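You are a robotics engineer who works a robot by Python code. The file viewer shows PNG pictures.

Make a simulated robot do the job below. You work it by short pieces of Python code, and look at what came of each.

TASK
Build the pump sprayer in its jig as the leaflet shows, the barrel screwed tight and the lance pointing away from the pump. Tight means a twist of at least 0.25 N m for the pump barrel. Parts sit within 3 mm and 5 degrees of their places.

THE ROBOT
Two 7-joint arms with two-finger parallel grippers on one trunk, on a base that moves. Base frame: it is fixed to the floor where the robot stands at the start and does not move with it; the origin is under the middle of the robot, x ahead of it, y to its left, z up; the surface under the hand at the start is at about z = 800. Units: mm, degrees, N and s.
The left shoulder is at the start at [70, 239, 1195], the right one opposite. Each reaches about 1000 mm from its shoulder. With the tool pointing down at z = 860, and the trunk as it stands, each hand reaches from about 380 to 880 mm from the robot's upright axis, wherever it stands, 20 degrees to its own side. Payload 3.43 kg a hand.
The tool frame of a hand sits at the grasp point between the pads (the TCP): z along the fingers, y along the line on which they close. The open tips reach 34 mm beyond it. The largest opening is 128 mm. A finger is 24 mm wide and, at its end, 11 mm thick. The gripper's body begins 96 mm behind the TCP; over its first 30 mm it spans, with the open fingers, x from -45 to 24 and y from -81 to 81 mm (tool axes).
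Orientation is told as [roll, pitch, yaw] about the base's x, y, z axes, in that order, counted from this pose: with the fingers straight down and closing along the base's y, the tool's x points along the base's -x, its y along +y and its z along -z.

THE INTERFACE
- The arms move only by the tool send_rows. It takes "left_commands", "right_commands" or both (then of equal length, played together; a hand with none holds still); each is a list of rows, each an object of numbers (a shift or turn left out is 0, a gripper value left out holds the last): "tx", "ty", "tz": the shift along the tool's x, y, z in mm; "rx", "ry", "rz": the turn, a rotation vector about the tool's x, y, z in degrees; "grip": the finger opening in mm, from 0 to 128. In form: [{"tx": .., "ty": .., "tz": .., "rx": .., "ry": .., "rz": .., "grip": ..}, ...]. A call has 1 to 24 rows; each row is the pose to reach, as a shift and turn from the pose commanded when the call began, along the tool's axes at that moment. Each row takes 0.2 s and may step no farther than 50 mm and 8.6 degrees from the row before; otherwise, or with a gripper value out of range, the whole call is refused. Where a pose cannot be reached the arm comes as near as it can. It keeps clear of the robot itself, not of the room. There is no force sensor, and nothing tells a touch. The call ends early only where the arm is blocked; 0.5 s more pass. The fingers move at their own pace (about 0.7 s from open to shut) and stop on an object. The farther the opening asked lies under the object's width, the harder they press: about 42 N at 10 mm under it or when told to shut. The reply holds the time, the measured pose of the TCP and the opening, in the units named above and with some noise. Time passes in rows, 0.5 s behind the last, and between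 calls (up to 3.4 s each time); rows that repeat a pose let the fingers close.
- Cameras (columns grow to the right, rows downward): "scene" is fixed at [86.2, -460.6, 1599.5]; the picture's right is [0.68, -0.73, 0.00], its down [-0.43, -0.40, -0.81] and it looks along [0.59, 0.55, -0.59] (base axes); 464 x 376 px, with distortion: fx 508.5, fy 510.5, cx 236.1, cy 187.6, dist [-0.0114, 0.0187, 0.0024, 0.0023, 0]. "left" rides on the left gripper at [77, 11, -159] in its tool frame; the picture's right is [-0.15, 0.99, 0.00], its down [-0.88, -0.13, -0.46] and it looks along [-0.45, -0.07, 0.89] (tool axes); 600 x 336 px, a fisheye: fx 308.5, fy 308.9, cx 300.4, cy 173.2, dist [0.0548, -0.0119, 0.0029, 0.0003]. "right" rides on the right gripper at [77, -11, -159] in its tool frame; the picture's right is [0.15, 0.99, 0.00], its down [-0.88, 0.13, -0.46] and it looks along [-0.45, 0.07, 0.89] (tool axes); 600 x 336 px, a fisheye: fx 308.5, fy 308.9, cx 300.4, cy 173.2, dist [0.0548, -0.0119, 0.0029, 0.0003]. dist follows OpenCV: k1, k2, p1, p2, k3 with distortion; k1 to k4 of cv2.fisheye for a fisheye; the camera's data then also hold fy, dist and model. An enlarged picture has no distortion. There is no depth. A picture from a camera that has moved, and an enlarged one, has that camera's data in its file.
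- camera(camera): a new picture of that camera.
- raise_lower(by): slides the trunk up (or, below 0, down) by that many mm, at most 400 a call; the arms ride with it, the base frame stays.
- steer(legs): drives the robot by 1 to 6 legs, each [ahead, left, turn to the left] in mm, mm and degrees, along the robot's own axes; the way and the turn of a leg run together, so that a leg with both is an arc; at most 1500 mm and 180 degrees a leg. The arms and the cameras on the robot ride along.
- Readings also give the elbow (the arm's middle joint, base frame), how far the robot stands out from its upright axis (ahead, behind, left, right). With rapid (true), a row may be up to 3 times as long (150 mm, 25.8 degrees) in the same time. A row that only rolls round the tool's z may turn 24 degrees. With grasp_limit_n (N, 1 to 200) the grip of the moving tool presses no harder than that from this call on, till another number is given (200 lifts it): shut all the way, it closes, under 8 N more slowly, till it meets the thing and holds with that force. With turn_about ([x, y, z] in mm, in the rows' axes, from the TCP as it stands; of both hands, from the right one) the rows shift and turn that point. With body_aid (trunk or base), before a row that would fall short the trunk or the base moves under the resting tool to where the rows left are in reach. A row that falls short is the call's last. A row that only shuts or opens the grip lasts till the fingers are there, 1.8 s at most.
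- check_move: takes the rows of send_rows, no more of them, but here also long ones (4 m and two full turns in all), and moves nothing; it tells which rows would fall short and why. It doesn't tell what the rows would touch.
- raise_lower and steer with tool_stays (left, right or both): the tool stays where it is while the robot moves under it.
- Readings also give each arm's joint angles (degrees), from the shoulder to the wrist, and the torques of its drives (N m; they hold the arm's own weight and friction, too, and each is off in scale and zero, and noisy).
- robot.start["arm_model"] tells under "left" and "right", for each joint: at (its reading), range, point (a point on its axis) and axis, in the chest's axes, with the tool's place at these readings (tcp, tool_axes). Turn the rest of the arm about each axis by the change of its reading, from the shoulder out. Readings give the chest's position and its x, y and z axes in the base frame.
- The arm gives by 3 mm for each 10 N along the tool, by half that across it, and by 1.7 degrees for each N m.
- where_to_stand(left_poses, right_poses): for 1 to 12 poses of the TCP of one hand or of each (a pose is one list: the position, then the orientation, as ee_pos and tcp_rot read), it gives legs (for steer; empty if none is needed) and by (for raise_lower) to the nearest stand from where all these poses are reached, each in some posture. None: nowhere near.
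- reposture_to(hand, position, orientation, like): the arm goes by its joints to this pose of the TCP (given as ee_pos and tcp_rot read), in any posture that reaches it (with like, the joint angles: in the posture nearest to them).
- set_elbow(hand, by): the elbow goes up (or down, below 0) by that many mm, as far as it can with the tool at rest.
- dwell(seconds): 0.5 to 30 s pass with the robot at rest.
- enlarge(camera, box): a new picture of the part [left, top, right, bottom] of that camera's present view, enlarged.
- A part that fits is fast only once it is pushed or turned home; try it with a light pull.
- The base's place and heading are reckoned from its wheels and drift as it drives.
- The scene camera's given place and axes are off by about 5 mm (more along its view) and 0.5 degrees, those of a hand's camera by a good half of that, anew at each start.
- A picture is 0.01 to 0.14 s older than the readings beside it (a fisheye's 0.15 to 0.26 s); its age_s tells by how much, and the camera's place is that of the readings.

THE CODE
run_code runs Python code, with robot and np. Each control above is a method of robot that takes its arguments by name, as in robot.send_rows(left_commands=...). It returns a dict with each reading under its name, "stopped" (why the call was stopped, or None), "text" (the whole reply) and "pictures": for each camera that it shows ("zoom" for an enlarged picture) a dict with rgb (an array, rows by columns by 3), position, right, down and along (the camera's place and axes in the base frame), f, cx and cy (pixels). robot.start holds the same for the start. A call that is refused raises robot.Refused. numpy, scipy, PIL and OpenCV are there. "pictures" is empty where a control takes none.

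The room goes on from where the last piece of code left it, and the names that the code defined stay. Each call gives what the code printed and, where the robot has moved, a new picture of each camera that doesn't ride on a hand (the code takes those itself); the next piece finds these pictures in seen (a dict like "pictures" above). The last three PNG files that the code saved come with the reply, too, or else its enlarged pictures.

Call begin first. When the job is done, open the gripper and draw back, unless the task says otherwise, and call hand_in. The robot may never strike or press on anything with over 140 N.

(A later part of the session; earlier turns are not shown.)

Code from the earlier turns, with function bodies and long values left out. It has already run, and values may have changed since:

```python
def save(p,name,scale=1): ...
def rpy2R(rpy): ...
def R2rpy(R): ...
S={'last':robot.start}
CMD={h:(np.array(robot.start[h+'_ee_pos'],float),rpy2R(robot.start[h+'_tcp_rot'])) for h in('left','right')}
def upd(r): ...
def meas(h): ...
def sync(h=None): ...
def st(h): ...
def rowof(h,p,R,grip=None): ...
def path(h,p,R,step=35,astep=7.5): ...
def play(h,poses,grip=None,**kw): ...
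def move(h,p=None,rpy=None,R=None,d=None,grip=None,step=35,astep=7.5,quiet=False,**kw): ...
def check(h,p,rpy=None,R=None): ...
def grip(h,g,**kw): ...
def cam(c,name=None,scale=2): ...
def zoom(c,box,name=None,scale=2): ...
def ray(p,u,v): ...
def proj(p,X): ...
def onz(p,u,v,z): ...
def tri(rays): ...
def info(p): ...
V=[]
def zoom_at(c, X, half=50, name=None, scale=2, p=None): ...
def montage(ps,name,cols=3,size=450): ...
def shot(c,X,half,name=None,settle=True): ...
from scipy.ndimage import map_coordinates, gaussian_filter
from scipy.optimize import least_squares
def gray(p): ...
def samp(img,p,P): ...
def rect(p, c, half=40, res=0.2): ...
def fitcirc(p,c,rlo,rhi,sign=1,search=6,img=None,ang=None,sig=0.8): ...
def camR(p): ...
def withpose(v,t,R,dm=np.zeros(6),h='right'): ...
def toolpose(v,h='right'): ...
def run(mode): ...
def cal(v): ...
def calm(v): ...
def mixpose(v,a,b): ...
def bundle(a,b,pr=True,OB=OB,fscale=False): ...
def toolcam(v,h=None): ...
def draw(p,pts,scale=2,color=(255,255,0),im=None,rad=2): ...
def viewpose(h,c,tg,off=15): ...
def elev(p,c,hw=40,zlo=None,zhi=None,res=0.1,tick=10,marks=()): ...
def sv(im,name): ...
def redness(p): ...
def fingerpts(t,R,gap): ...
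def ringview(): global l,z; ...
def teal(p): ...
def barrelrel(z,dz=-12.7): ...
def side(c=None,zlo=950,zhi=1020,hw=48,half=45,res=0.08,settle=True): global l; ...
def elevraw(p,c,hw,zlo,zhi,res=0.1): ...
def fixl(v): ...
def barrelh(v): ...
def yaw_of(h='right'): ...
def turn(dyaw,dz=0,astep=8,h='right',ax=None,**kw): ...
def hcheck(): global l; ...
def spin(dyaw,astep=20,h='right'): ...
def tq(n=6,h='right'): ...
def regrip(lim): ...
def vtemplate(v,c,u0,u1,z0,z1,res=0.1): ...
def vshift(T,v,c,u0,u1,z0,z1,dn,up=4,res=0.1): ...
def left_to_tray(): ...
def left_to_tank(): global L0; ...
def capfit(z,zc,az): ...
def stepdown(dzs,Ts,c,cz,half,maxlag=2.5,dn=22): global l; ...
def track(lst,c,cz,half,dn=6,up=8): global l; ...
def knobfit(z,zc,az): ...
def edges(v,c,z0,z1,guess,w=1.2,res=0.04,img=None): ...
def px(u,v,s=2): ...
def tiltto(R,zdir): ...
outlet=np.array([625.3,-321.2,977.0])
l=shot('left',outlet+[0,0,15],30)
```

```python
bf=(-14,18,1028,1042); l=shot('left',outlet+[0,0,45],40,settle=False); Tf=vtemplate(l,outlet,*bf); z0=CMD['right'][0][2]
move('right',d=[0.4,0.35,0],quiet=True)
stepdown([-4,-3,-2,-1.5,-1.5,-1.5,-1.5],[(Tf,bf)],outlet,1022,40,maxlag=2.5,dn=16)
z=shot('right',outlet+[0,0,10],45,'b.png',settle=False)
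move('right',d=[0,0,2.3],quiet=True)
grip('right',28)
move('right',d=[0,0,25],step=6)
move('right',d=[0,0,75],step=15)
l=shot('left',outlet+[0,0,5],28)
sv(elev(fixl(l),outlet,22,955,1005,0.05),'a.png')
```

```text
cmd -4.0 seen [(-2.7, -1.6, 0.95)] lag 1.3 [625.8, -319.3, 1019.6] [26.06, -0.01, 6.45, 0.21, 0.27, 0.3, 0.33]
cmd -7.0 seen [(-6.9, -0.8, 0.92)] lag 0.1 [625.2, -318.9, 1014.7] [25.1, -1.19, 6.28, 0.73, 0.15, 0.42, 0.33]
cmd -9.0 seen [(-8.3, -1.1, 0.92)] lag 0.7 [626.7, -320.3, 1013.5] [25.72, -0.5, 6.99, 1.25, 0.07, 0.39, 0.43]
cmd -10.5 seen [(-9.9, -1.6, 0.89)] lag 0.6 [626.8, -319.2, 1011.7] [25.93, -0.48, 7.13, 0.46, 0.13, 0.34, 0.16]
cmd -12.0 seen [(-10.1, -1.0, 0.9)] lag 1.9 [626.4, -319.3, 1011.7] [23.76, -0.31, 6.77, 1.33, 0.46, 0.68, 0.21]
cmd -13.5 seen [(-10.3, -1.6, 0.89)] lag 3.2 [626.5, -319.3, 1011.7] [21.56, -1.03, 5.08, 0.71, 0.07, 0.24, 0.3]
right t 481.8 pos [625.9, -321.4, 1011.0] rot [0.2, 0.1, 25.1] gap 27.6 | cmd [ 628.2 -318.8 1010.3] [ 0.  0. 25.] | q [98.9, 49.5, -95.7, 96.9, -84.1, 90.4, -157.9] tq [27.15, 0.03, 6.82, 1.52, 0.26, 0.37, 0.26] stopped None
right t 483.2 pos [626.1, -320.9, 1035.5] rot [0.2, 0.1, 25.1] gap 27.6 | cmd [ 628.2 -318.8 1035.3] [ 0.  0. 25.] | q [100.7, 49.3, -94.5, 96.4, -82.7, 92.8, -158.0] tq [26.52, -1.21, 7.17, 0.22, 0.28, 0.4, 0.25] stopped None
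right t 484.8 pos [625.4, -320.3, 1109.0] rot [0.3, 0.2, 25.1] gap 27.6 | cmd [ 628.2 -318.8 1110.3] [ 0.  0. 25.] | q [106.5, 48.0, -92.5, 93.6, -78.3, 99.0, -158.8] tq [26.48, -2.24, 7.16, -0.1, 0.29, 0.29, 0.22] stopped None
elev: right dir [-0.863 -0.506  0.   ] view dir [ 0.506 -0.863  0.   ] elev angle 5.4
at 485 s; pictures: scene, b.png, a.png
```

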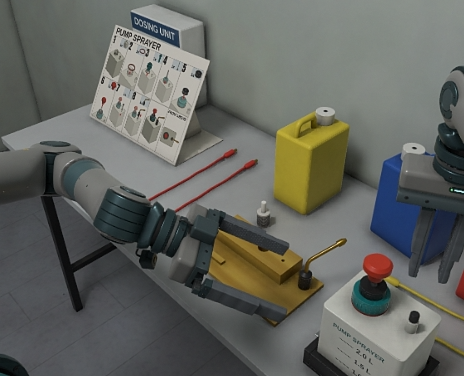

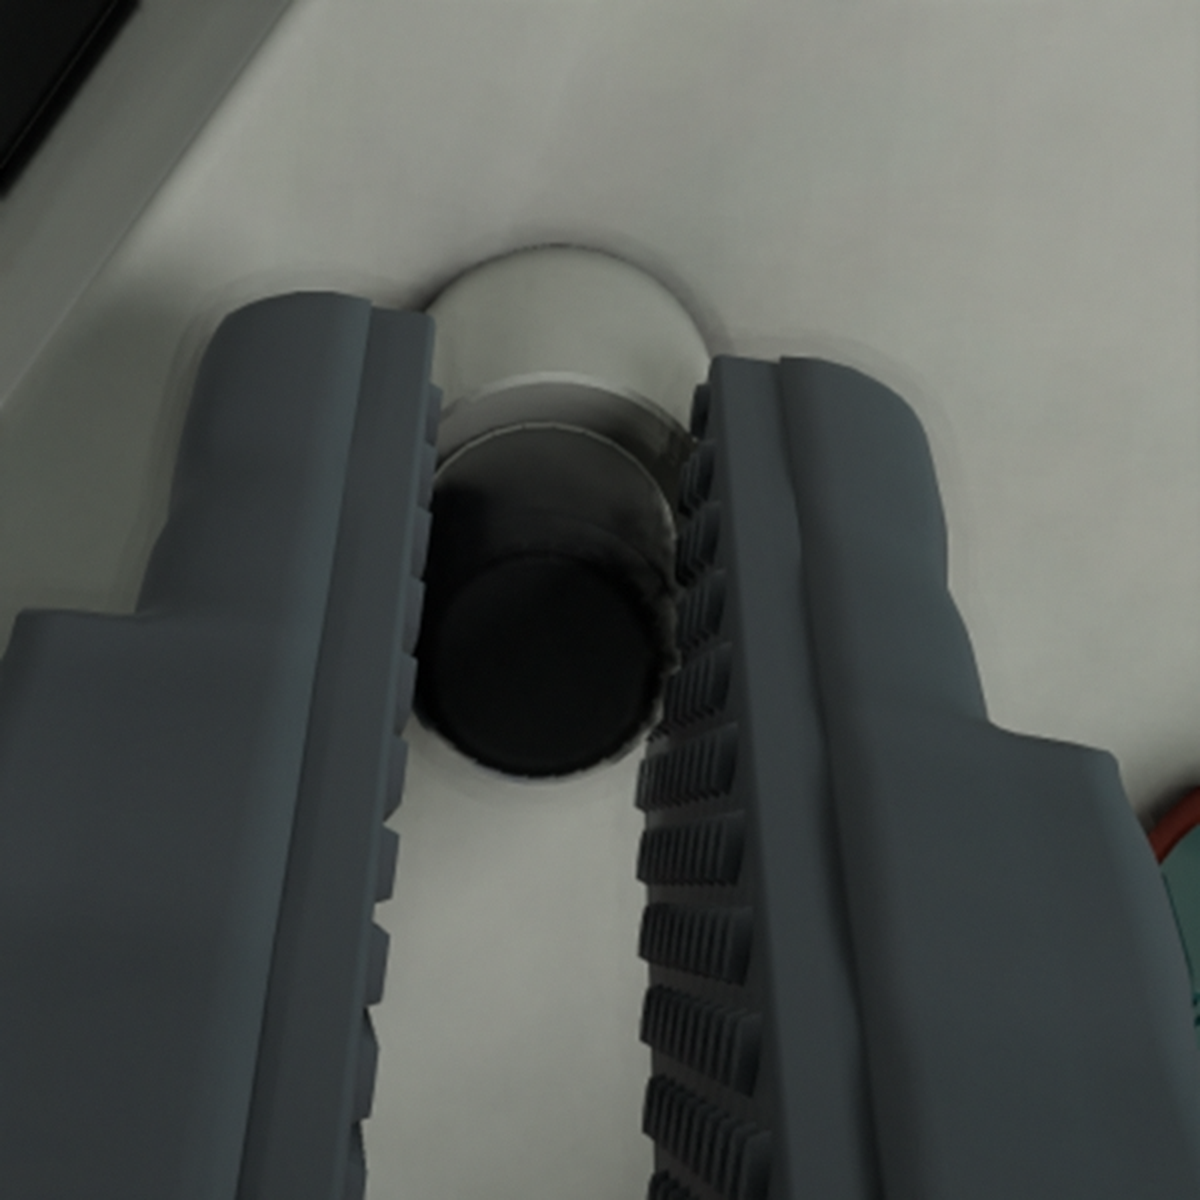

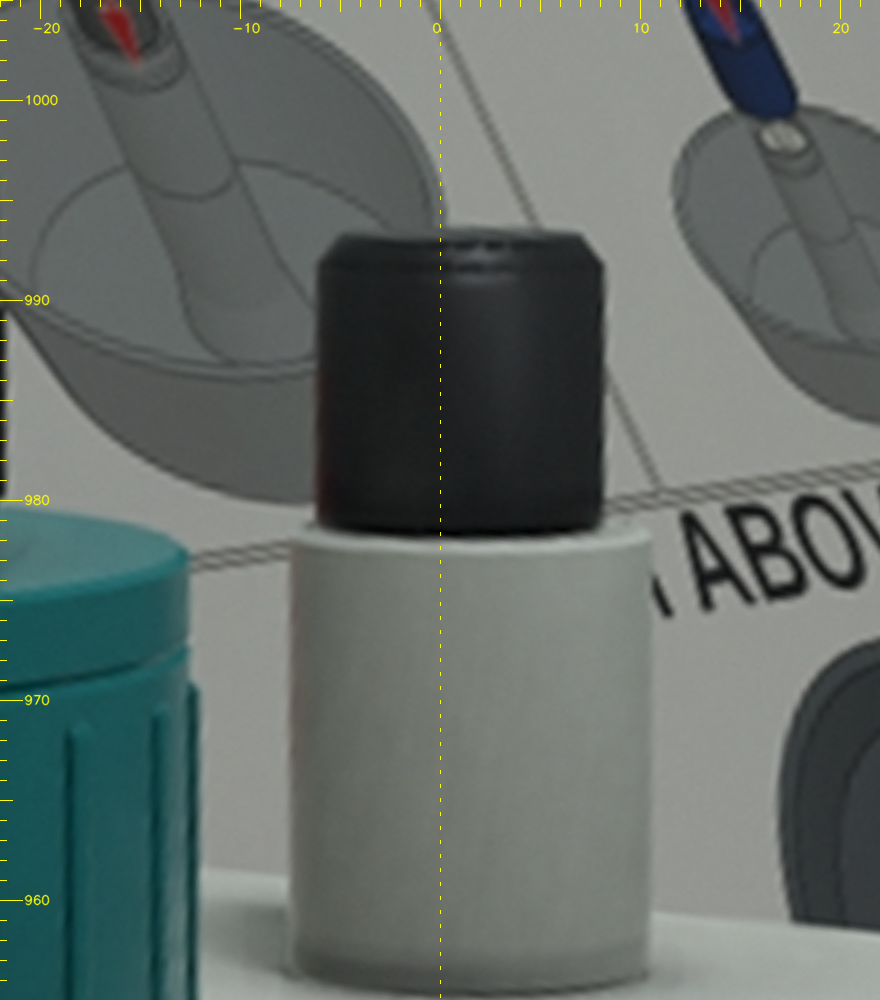

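```python
z=shot('right',[628,-285,985],75); ZO=z; q=calm(z)
a=fitcirc(q,[625,-321,990.5],6.6,7.3,1,search=3,ang=25+np.arange(-90,91,5)); b=fitcirc(q,[630,-247,1044.8],21.2,22.2,-1,img=redness(z),search=3); print(a,b)
move('right',[700,-310,1125],rpy=[0,0,0],step=25)
move('right',[704,-75,1100],rpy=[0,0,-30.7],step=30,grip=36)
move('right',[704,-75,1010],step=20)
z=shot('right',[725,-88,890],70,'a.png'); ZL=[z]; q=calm(z); t,R=toolpose(z); print(t,R2rpy(R))
sv(rect(q,[702,-75.4,847],20,0.05),'b.png')
```

```text
(array([ 627.53076425, -321.70040712,  990.5       ]), np.float64(6.787899787520923), 0.032971644920017695) (array([ 629.88686876, -249.47738741, 1044.8       ]), np.float64(21.740149282239322), 0.0800726831409424)
right t 487.2 pos [697.6, -309.9, 1123.7] rot [-0.2, 0.1, -0.1] gap 27.6 | cmd [ 700. -310. 1125.] [ 0.  0. -0.] | q [106.4, 38.9, -93.4, 75.7, -79.6, 99.8, -142.6] tq [29.7, -0.6, 5.97, 0.65, 0.17, 0.31, 0.31] stopped None
right t 490.1 pos [701.6, -74.5, 1100.4] rot [0.0, -0.1, -30.5] gap 35.6 | cmd [ 704.  -75. 1100.] [  0.    0.  -30.7] | q [105.5, 16.7, -95.2, 71.9, -76.1, 93.6, -94.6] tq [32.8, 2.46, 6.28, -0.9, 0.15, 0.36, 0.18] stopped None
right t 491.7 pos [702.9, -76.7, 1009.1] rot [0.0, -0.1, -30.5] gap 35.6 | cmd [ 704.  -75. 1010.] [  0.    0.  -30.7] | q [99.2, 17.7, -98.6, 75.1, -80.4, 86.4, -93.0] tq [32.36, 1.72, 6.25, 0.53, 0.22, 0.16, 0.33] stopped None
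[ 702.19002892  -75.9305162  1010.72030481] [  0.20738362  -0.16988394 -30.37392018]
at 492 s; pictures: scene, a.png, b.png
```

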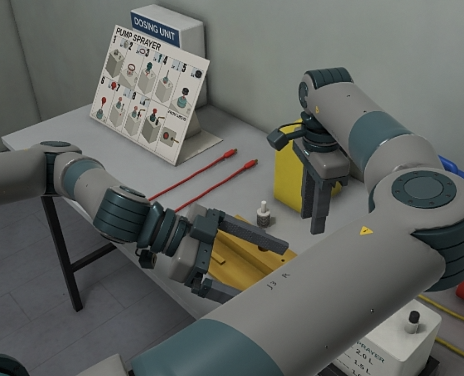

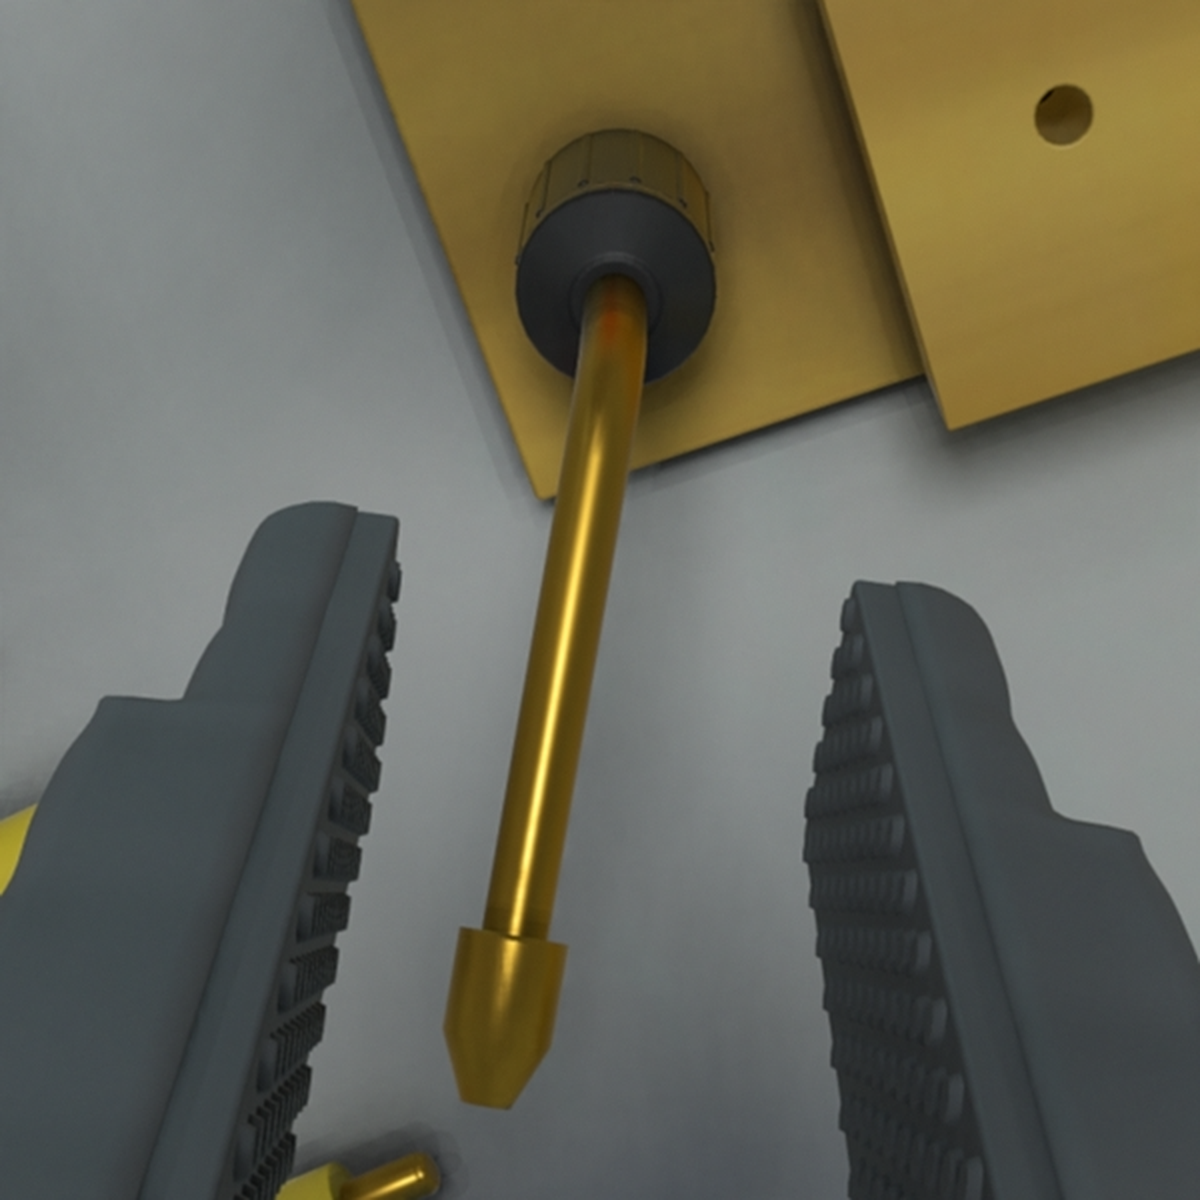

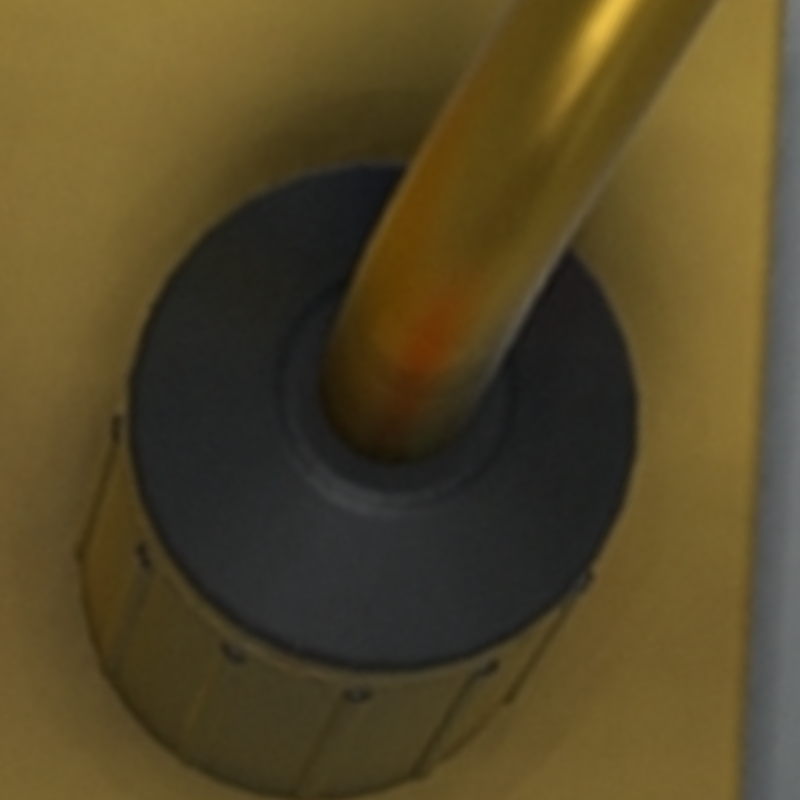

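```python
def bluish(p):
    a=np.asarray(p['rgb'],float); return a[...,0]-a[...,2]
def nutfit(z,zc,az):
    q=calm(z); t,R=toolpose(z)
    a=fitcirc(q,[t[0],t[1],zc],12.3,13,1,img=bluish(z),search=3,ang=az+np.arange(50,311,4)); print('nut',a,np.round(a[0]-t,2),'tool',np.round(R.T@(a[0]-t),2),t); return a[0],t
c,t=nutfit(z,847,-30.5)
for zz in (925,930,935):
    tip=onz(q,*px(486,1105),zz); print(zz,tip,np.degrees(np.arctan2(*(tip-c)[1::-1])))
tip=onz(q,*px(486,1105),930); azl=np.degrees(np.arctan2(*(tip-c)[1::-1]))
d_=c-t
move('right',CMD['right'][0]+[d_[0]-0.2,d_[1]-0.3,-100],rpy=[0,0,azl],step=15)
z=shot('right',[710,-80,865],70,'a.png'); ZL.append(z); c,t=nutfit(z,847,azl)
```

```text
nut (array([701.15179294, -74.5748042 , 847.        ]), np.float64(12.789792869767112), 0.02819932078611842) [  -1.04    1.36 -163.72] tool [  2.07   0.05 163.72] [ 702.19002892  -75.9305162  1010.72030481]
925 [ 763.93319012 -115.87726349  925.        ] -33.34001212640428
930 [ 761.22068861 -114.43024353  930.        ] -33.564093124594486
935 [ 758.5081871  -112.98322356  935.        ] -33.80804246289853
right t 494.1 pos [702.0, -73.3, 910.5] rot [0.0, 0.2, -33.5] gap 35.6 | cmd [702.8 -73.9 910. ] [  0.    0.  -33.6] | q [91.6, 17.0, -101.3, 74.5, -85.7, 79.9, -89.5] tq [32.98, 1.27, 5.39, 0.53, 0.14, 0.24, 0.36] stopped None
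nut (array([701.3683925 , -75.32809398, 847.        ]), np.float64(12.761569123252997), 0.028400594009799995) [ -0.76  -0.65 -63.85] tool [ 0.19 -0.9  63.85] [702.12342007 -74.68041639 910.84753947]
at 495 s; pictures: scene, a.png
```

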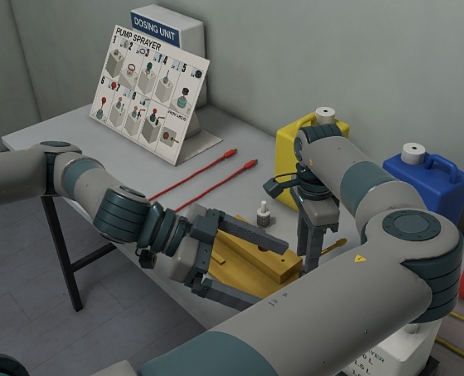

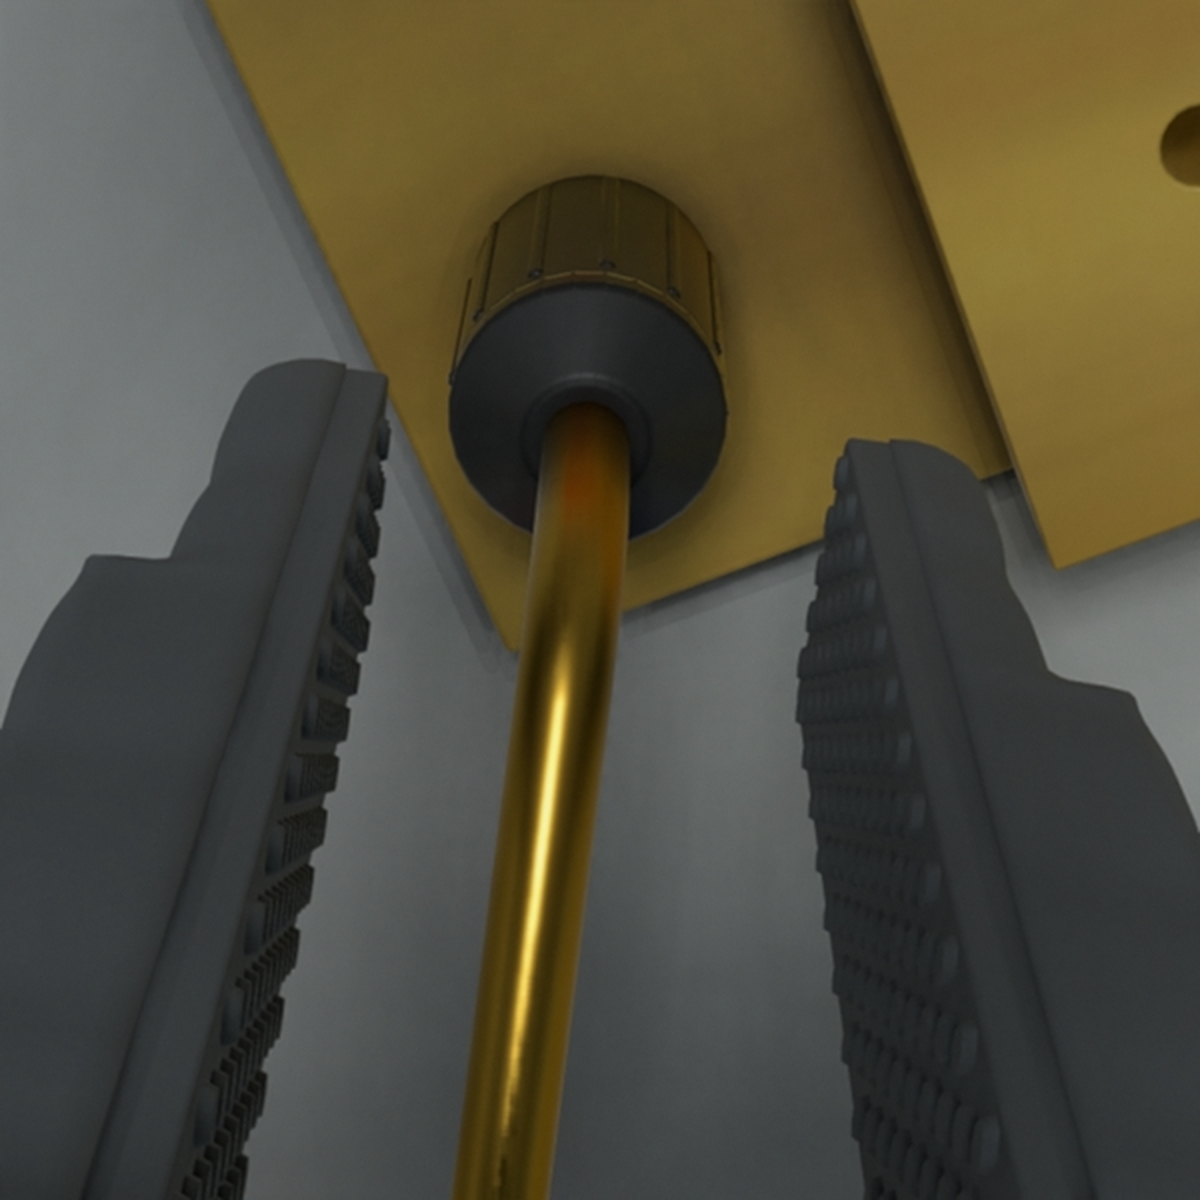

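```python
d_=c-t
move('right',d=[d_[0]-0.2,d_[1]-0.3,-52.5],step=8)
z=shot('right',[706,-78,850],70); c,t=nutfit(z,847,azl); d_=c-t-CMD['right'][1]@[0,0.38,0]
if np.hypot(*d_[:2])>0.6: move('right',d=[0.8*d_[0],0.8*d_[1],0])
grip('right',0,grasp_limit_n=38)
z=shot('right',[706,-78,850],70,'a.png'); st('right'); c,t=nutfit(z,847,azl); nutdz=847-t[2]
move('right',d=[0,0,60],step=5)
z=shot('right',CMD['right'][0]-[0,0,25],75,'b.png'); c,t=nutfit(z,toolpose(z)[0][2]+nutdz,azl)
```

```text
right t 496.6 pos [700.4, -75.6, 857.3] rot [0.0, 0.1, -33.5] gap 35.6 | cmd [701.8 -74.9 857.5] [  0.    0.  -33.6] | q [87.4, 16.7, -102.8, 73.3, -88.6, 76.4, -89.7] tq [32.57, 2.38, 6.38, 1.3, 0.17, 0.22, 0.32] stopped None
nut (array([699.99125018, -76.00179438, 847.        ]), np.float64(12.664786326512004), 0.05916691835194765) [ 0.18  1.72 -9.99] tool [0.78 1.54 9.98] [699.81287648 -77.71713716 856.9855423 ]
right t 497.5 pos [699.7, -75.9, 856.7] rot [0.0, 0.1, -33.5] gap 35.6 | cmd [701.8 -73.8 857.5] [  0.    0.  -33.6] | q [87.4, 16.6, -102.7, 73.2, -88.5, 76.4, -89.7] tq [33.11, 0.51, 6.63, 0.93, 0.42, 0.5, 0.2] stopped None
right t 498.1 pos [700.6, -74.2, 858.6] rot [-0.1, 0.2, -33.5] gap 25.0 | cmd [701.8 -73.8 857.5] [  0.    0.  -33.6] | q [87.4, 16.5, -102.7, 73.1, -88.5, 76.5, -89.8] tq [33.82, 2.38, 6.02, 1.86, 0.14, 0.22, 0.3] stopped None
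right t 498.6 pos [700.6, -74.3, 858.6] rot [-0.1, 0.2, -33.5] gap 25.0 | cmd [701.8 -73.8 857.5] [  0.    0.  -33.6] | q [87.4, 16.5, -102.7, 73.2, -88.5, 76.4, -89.8] tq [32.93, 2.15, 6.4, 1.15, 0.27, 0.39, 0.37] stopped None
nut (array([699.13145236, -75.47829782, 847.        ]), np.float64(12.589275405755872), 0.12508559333902092) [ -0.83   0.6  -10.59] tool [ 0.99  0.07 10.59] [699.96074996 -76.08207802 857.58872863]
right t 501.3 pos [699.3, -75.4, 917.6] rot [0.0, 0.2, -33.5] gap 25.0 | cmd [701.8 -73.8 917.5] [  0.    0.  -33.6] | q [91.8, 17.3, -101.3, 75.1, -85.5, 80.0, -89.3] tq [33.96, 1.76, 5.96, 0.3, 0.32, 0.49, 0.27] stopped None
nut (array([699.08033654, -76.5338954 , 907.12426353]), np.float64(12.762459559143883), 0.28116954863543153) [ -1.01   0.06 -10.59] tool [ 0.86 -0.48 10.59] [700.09017256 -76.59384086 917.71299216]
at 502 s; pictures: scene, a.png, b.png
```

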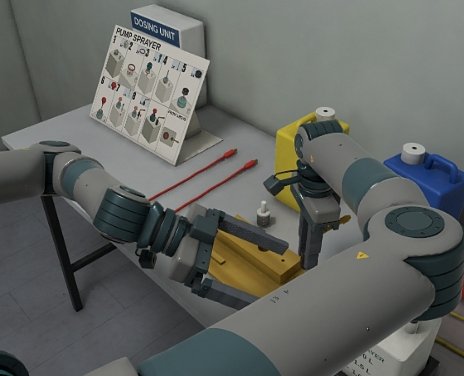

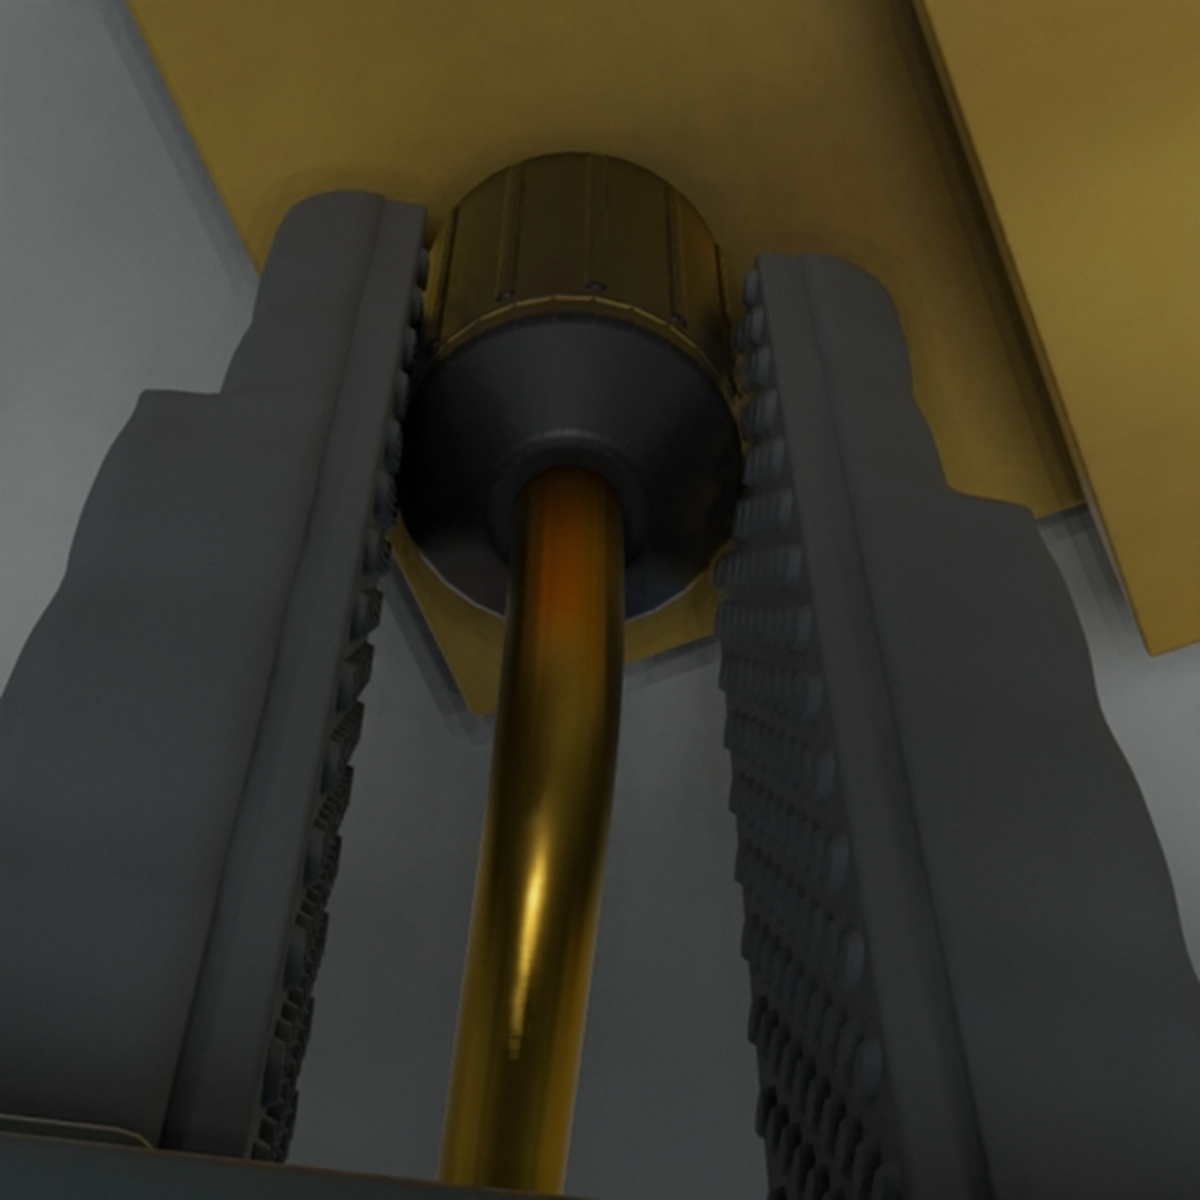

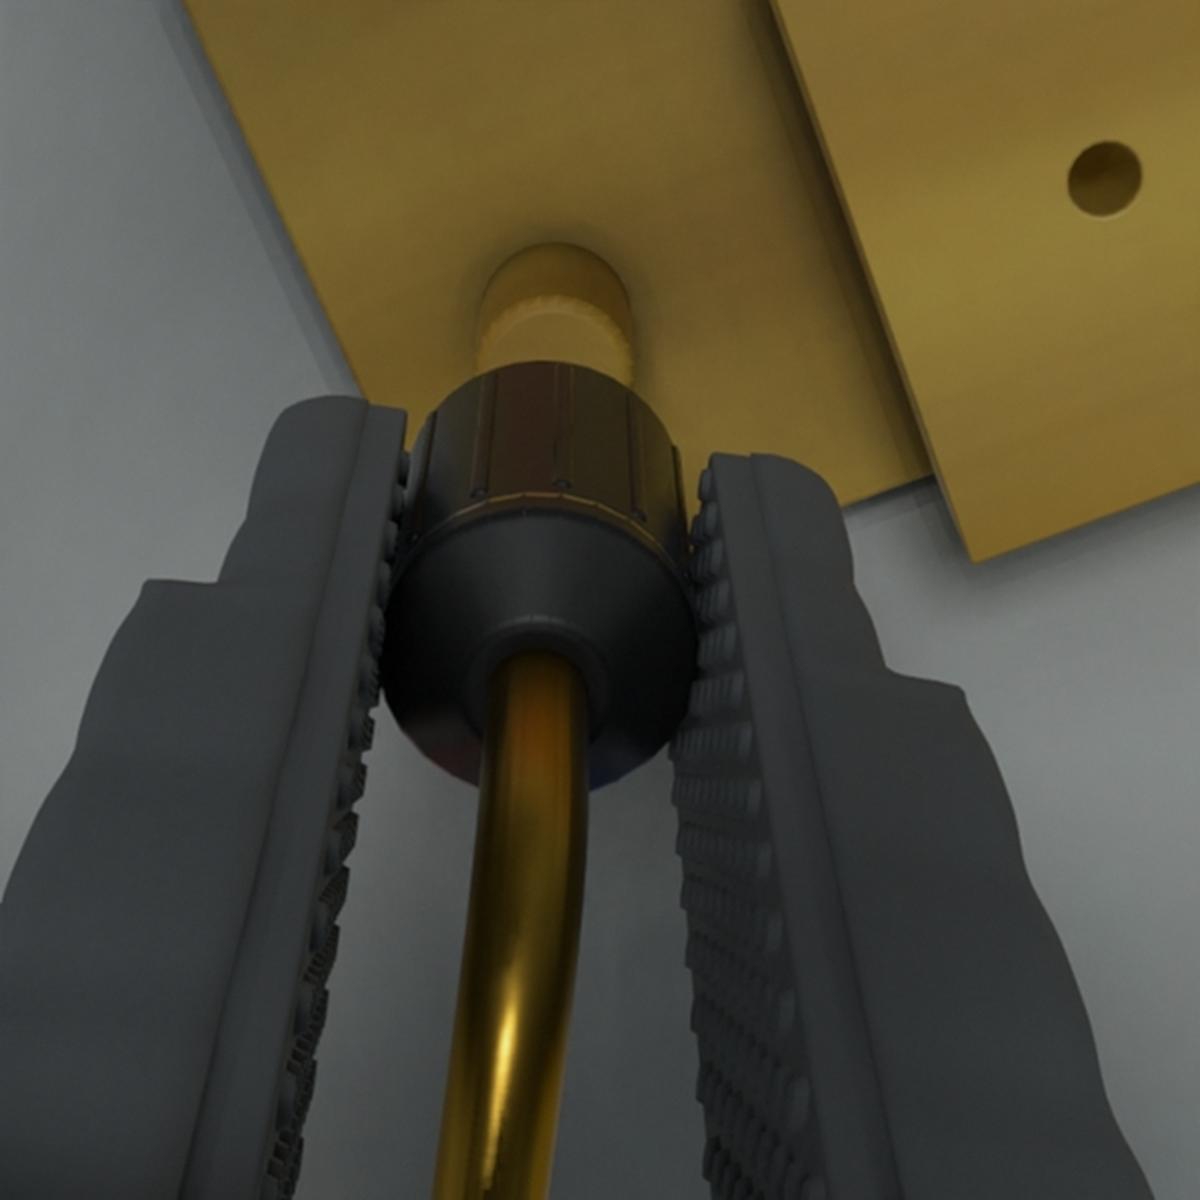

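```python
move('right',[700,-75,1130],step=25)
move('right',[690,-320,1130],rpy=[0,0,-93.1],step=25,astep=5)
move('right',[628,-319,1085],step=15)
z=shot('right',[628,-290,975],110,'b.png'); q=calm(z); t,R=toolpose(z); print(t,R2rpy(R))
def tankaz(q,c=(628,-274,955)):
    # long edges of the tank top in a rectified top view
    res=0.15; half=90; im=rect(q,c,half,res).astype(float).mean(2); g=np.arange(-half,half,res)+res/2
    out=[]
    for x0 in (-55,55):
        pts=[]
        for y in np.arange(-60,61,2.):
            j=np.argmin(np.abs(-g-y)); xs=-g; m=np.abs(xs-(x0+0.054*y))<6
            pr=gaussian_filter(im[:,j-2:j+3].mean(1),2); gr=np.abs(np.gradient(pr)); 
            if (im[m,j]==0).any(): continue
            k=np.where(m)[0][gr[m].argmax()]; pts.append((y,xs[k]))
        pts=np.array(pts); s=least_squares(lambda p:pts[:,1]-p[0]-p[1]*pts[:,0],[x0,0.05],loss='cauchy',f_scale=0.15)
        out.append((round(s.x[0],1),round(-90-np.degrees(np.arctan(s.x[1])),2),int((np.abs(s.fun)<0.3).sum())))
    return out
print(tankaz(q),tankaz(calm(ZO)),tankaz(calm(V[2])))
sv(rect(q,(628,-274,955),90,0.18),'c.png')
l=shot('left',outlet+[0,0,60],70)
sv(elev(fixl(l),outlet,50,955,1130,0.15),'a.png')
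```

```text
right t 504.3 pos [699.7, -75.0, 1128.3] rot [0.0, 0.2, -33.5] gap 25.0 | cmd [ 700.  -75. 1130.] [  0.    0.  -33.6] | q [107.1, 16.3, -94.7, 70.3, -74.6, 95.6, -92.4] tq [32.83, 1.19, 6.3, -0.39, 0.35, 0.24, 0.35] stopped None
right t 507.6 pos [689.4, -321.8, 1127.8] rot [0.1, 0.2, -92.9] gap 25.0 | cmd [ 690. -320. 1130.] [  0.    0.  -93.1] | q [110.2, 40.7, -99.7, 77.6, -75.9, 96.5, -50.7] tq [29.58, -2.44, 6.32, -0.21, 0.33, 0.3, 0.22] stopped None
right t 509.3 pos [625.5, -321.0, 1085.8] rot [0.1, 0.3, -92.9] gap 25.0 | cmd [ 628. -319. 1085.] [  0.    0.  -93.1] | q [109.9, 48.5, -101.7, 95.1, -76.8, 91.8, -41.5] tq [24.82, -2.9, 7.29, -0.12, 0.27, 0.49, 0.17] stopped None
[ 624.94732791 -320.6879939  1085.0984644 ] [  0.1619944    0.21346704 -92.75723162]
[(np.float64(-59.3), np.float64(-93.12), 55), (np.float64(59.1), np.float64(-92.97), 57)] [(np.float64(-59.0), np.float64(-93.3), 44), (np.float64(58.6), np.float64(-94.59), 5)] [(np.float64(-60.3), np.float64(-93.08), 58), (np.float64(58.5), np.float64(-93.05), 61)]
elev: right dir [-0.863 -0.506  0.   ] view dir [ 0.506 -0.863  0.   ] elev angle 5.4
at 510 s; pictures: scene, b.png, c.png, a.png
```

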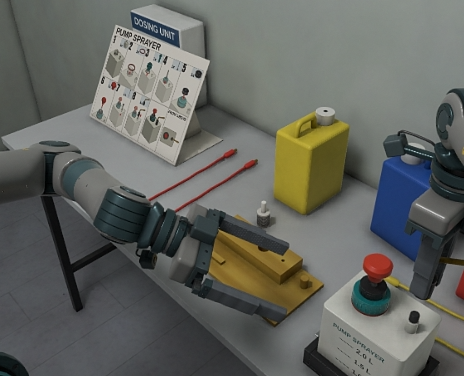

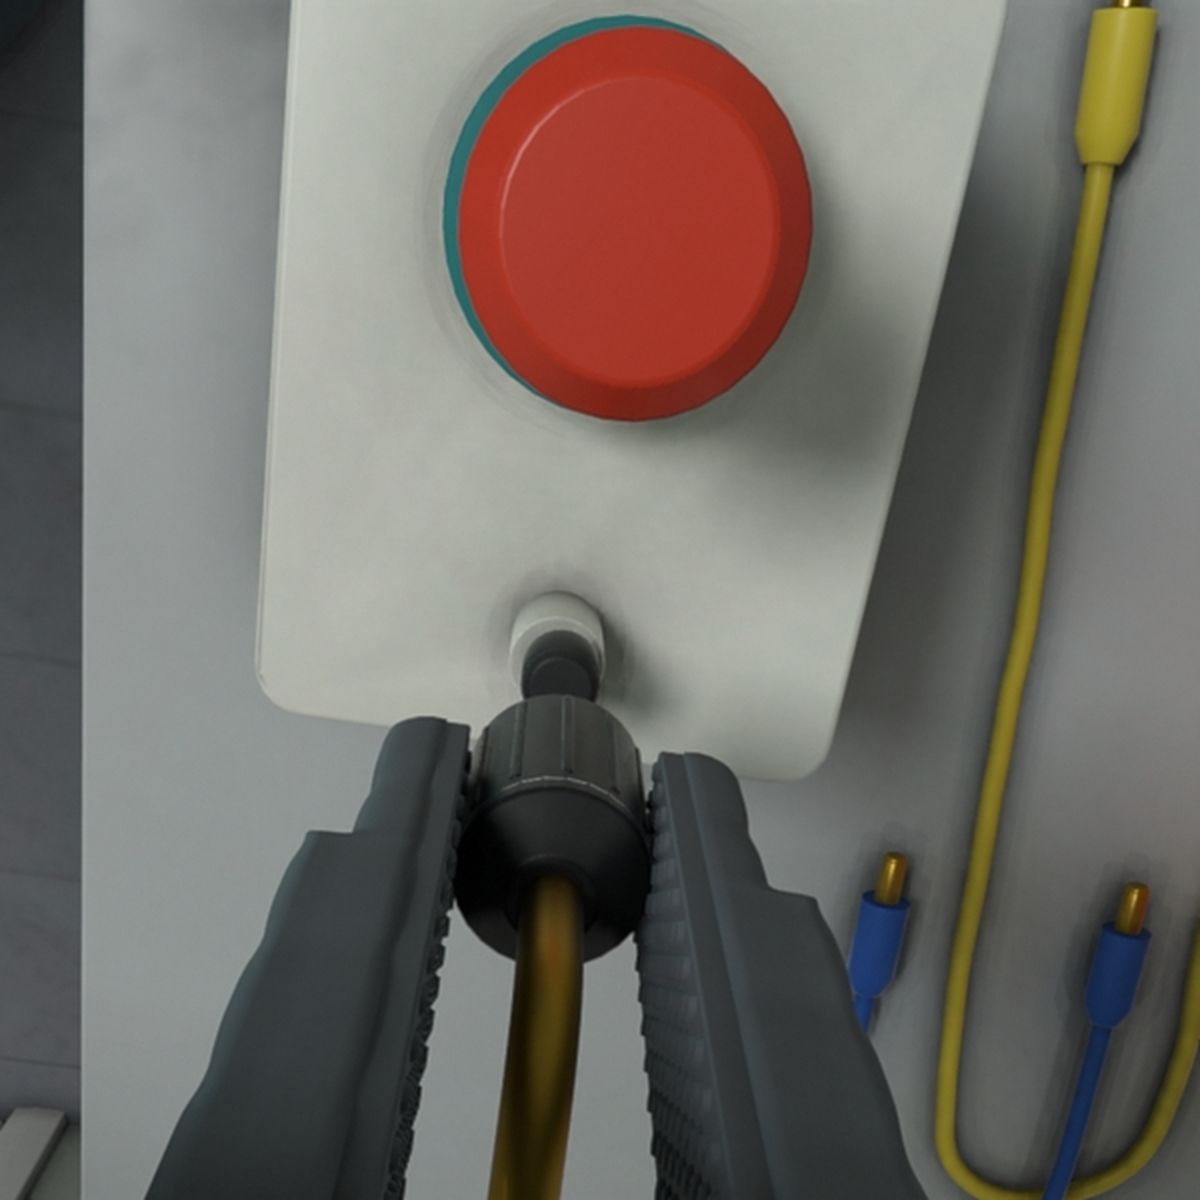

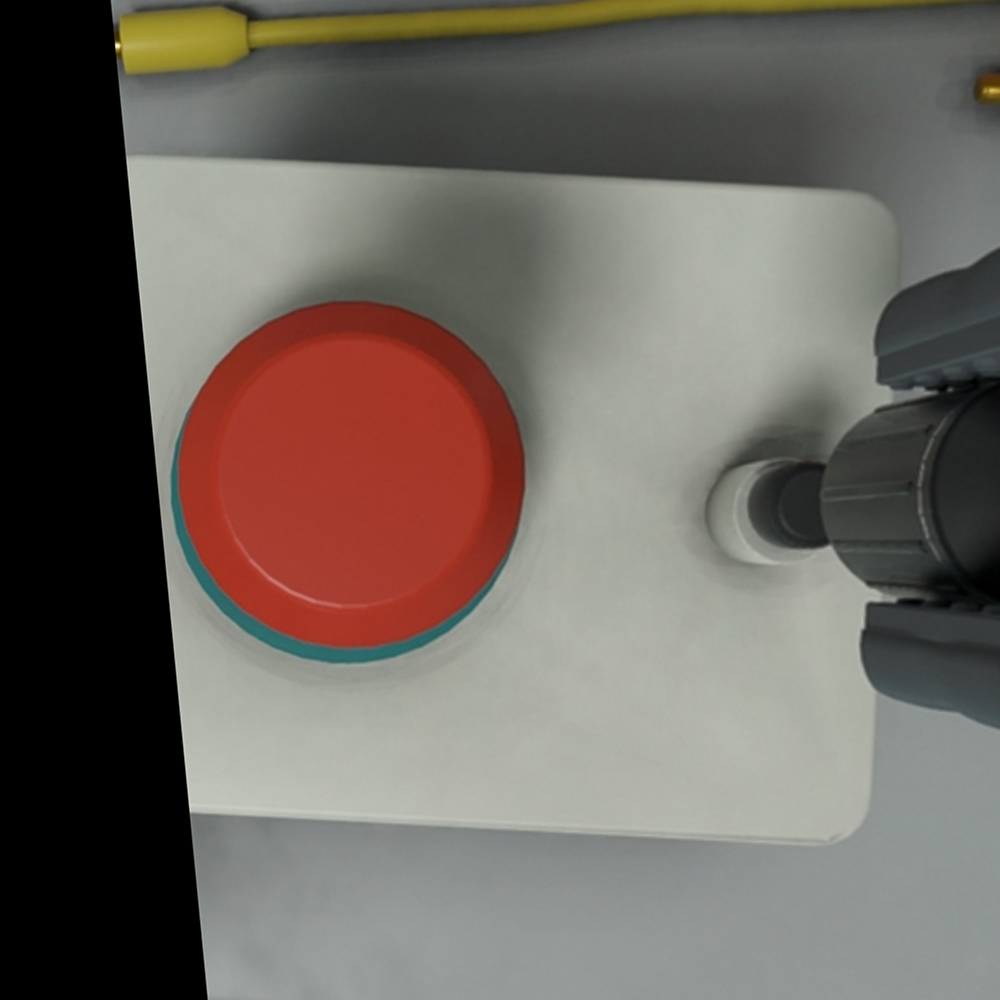

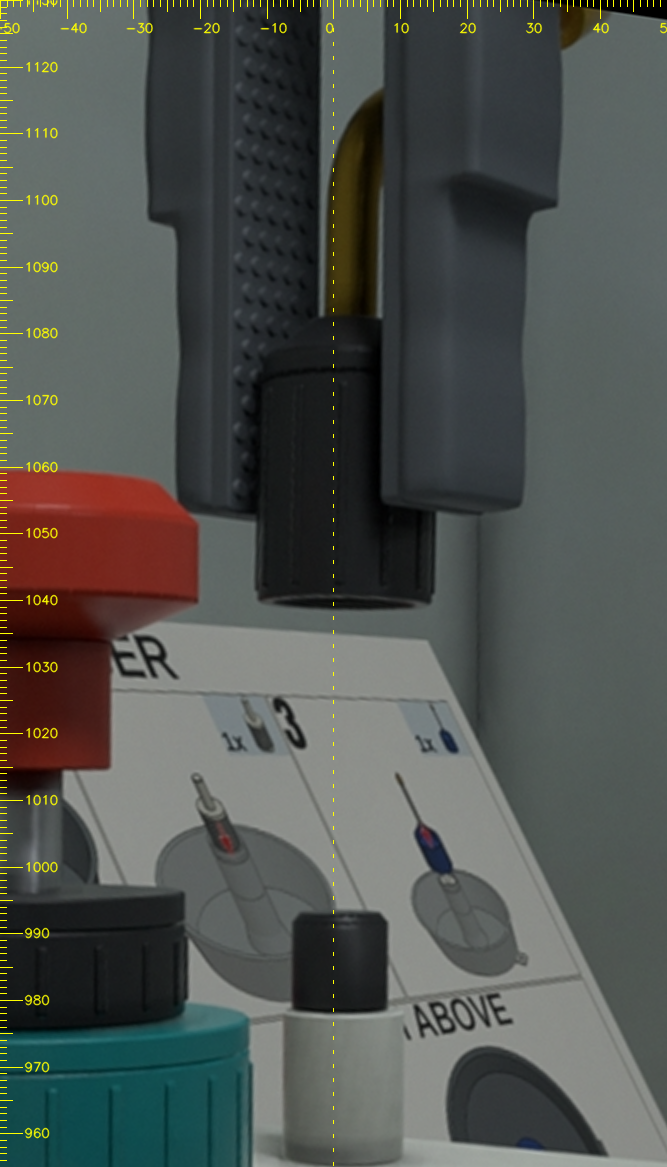

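```python
move('right',d=[0,0,-41.5],step=7)
l=shot('left',outlet+[0,0,40],42)
sv(elev(fixl(l),outlet,30,960,1070,0.09),'a.png')
def nutedges(l,zb):
    for z0,z1 in((zb+0.8,zb+1.8),(zb+4,zb+6),(zb+9,zb+11)): 
        e=edges(l,outlet,z0,z1,[-11.5,14.5],w=2.5); print('nut',round(z0),e.round(2),e.mean().round(2))
    for z0,z1 in((zb+45,zb+47),(zb+52,zb+54),(zb+58,zb+60)): 
        e=edges(l,outlet,z0,z1,[-1.2,6],w=1.6); print('pipe',round(z0),e.round(2),e.mean().round(2))
    for z0,z1 in((960,963),(972,975)): 
        e=edges(l,outlet,z0,z1,[-7.5,10.5],w=1.5); print('outlet',round(z0),e.round(2),e.mean().round(2))
nutedges(l,998)
z=shot('right',outlet+[0,0,35],50,'b.png',settle=False); q=calm(z); t,R=toolpose(z)
```

```text
right t 512.1 pos [624.5, -320.3, 1043.2] rot [0.0, 0.2, -92.8] gap 25.0 | cmd [ 628.  -319.  1043.5] [  0.    0.  -93.1] | q [106.2, 49.0, -102.4, 96.7, -79.6, 88.5, -40.8] tq [25.14, -1.93, 7.56, 0.68, 0.2, 0.25, 0.28] stopped None
elev: right dir [-0.863 -0.506  0.   ] view dir [ 0.506 -0.863  0.   ] elev angle 5.4
nut 999 [-12.66  14.27] 0.8
nut 1002 [-12.59  16.24] 1.83
nut 1007 [-12.49  14.5 ] 1.0
pipe 1043 [-2.23  6.04] 1.91
pipe 1050 [-2.09  6.17] 2.04
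pipe 1056 [-1.97  6.28] 2.15
outlet 960 [-7.48 10.45] 1.48
outlet 972 [-7.62 11.18] 1.78
at 513 s; pictures: scene, a.png, b.png
```

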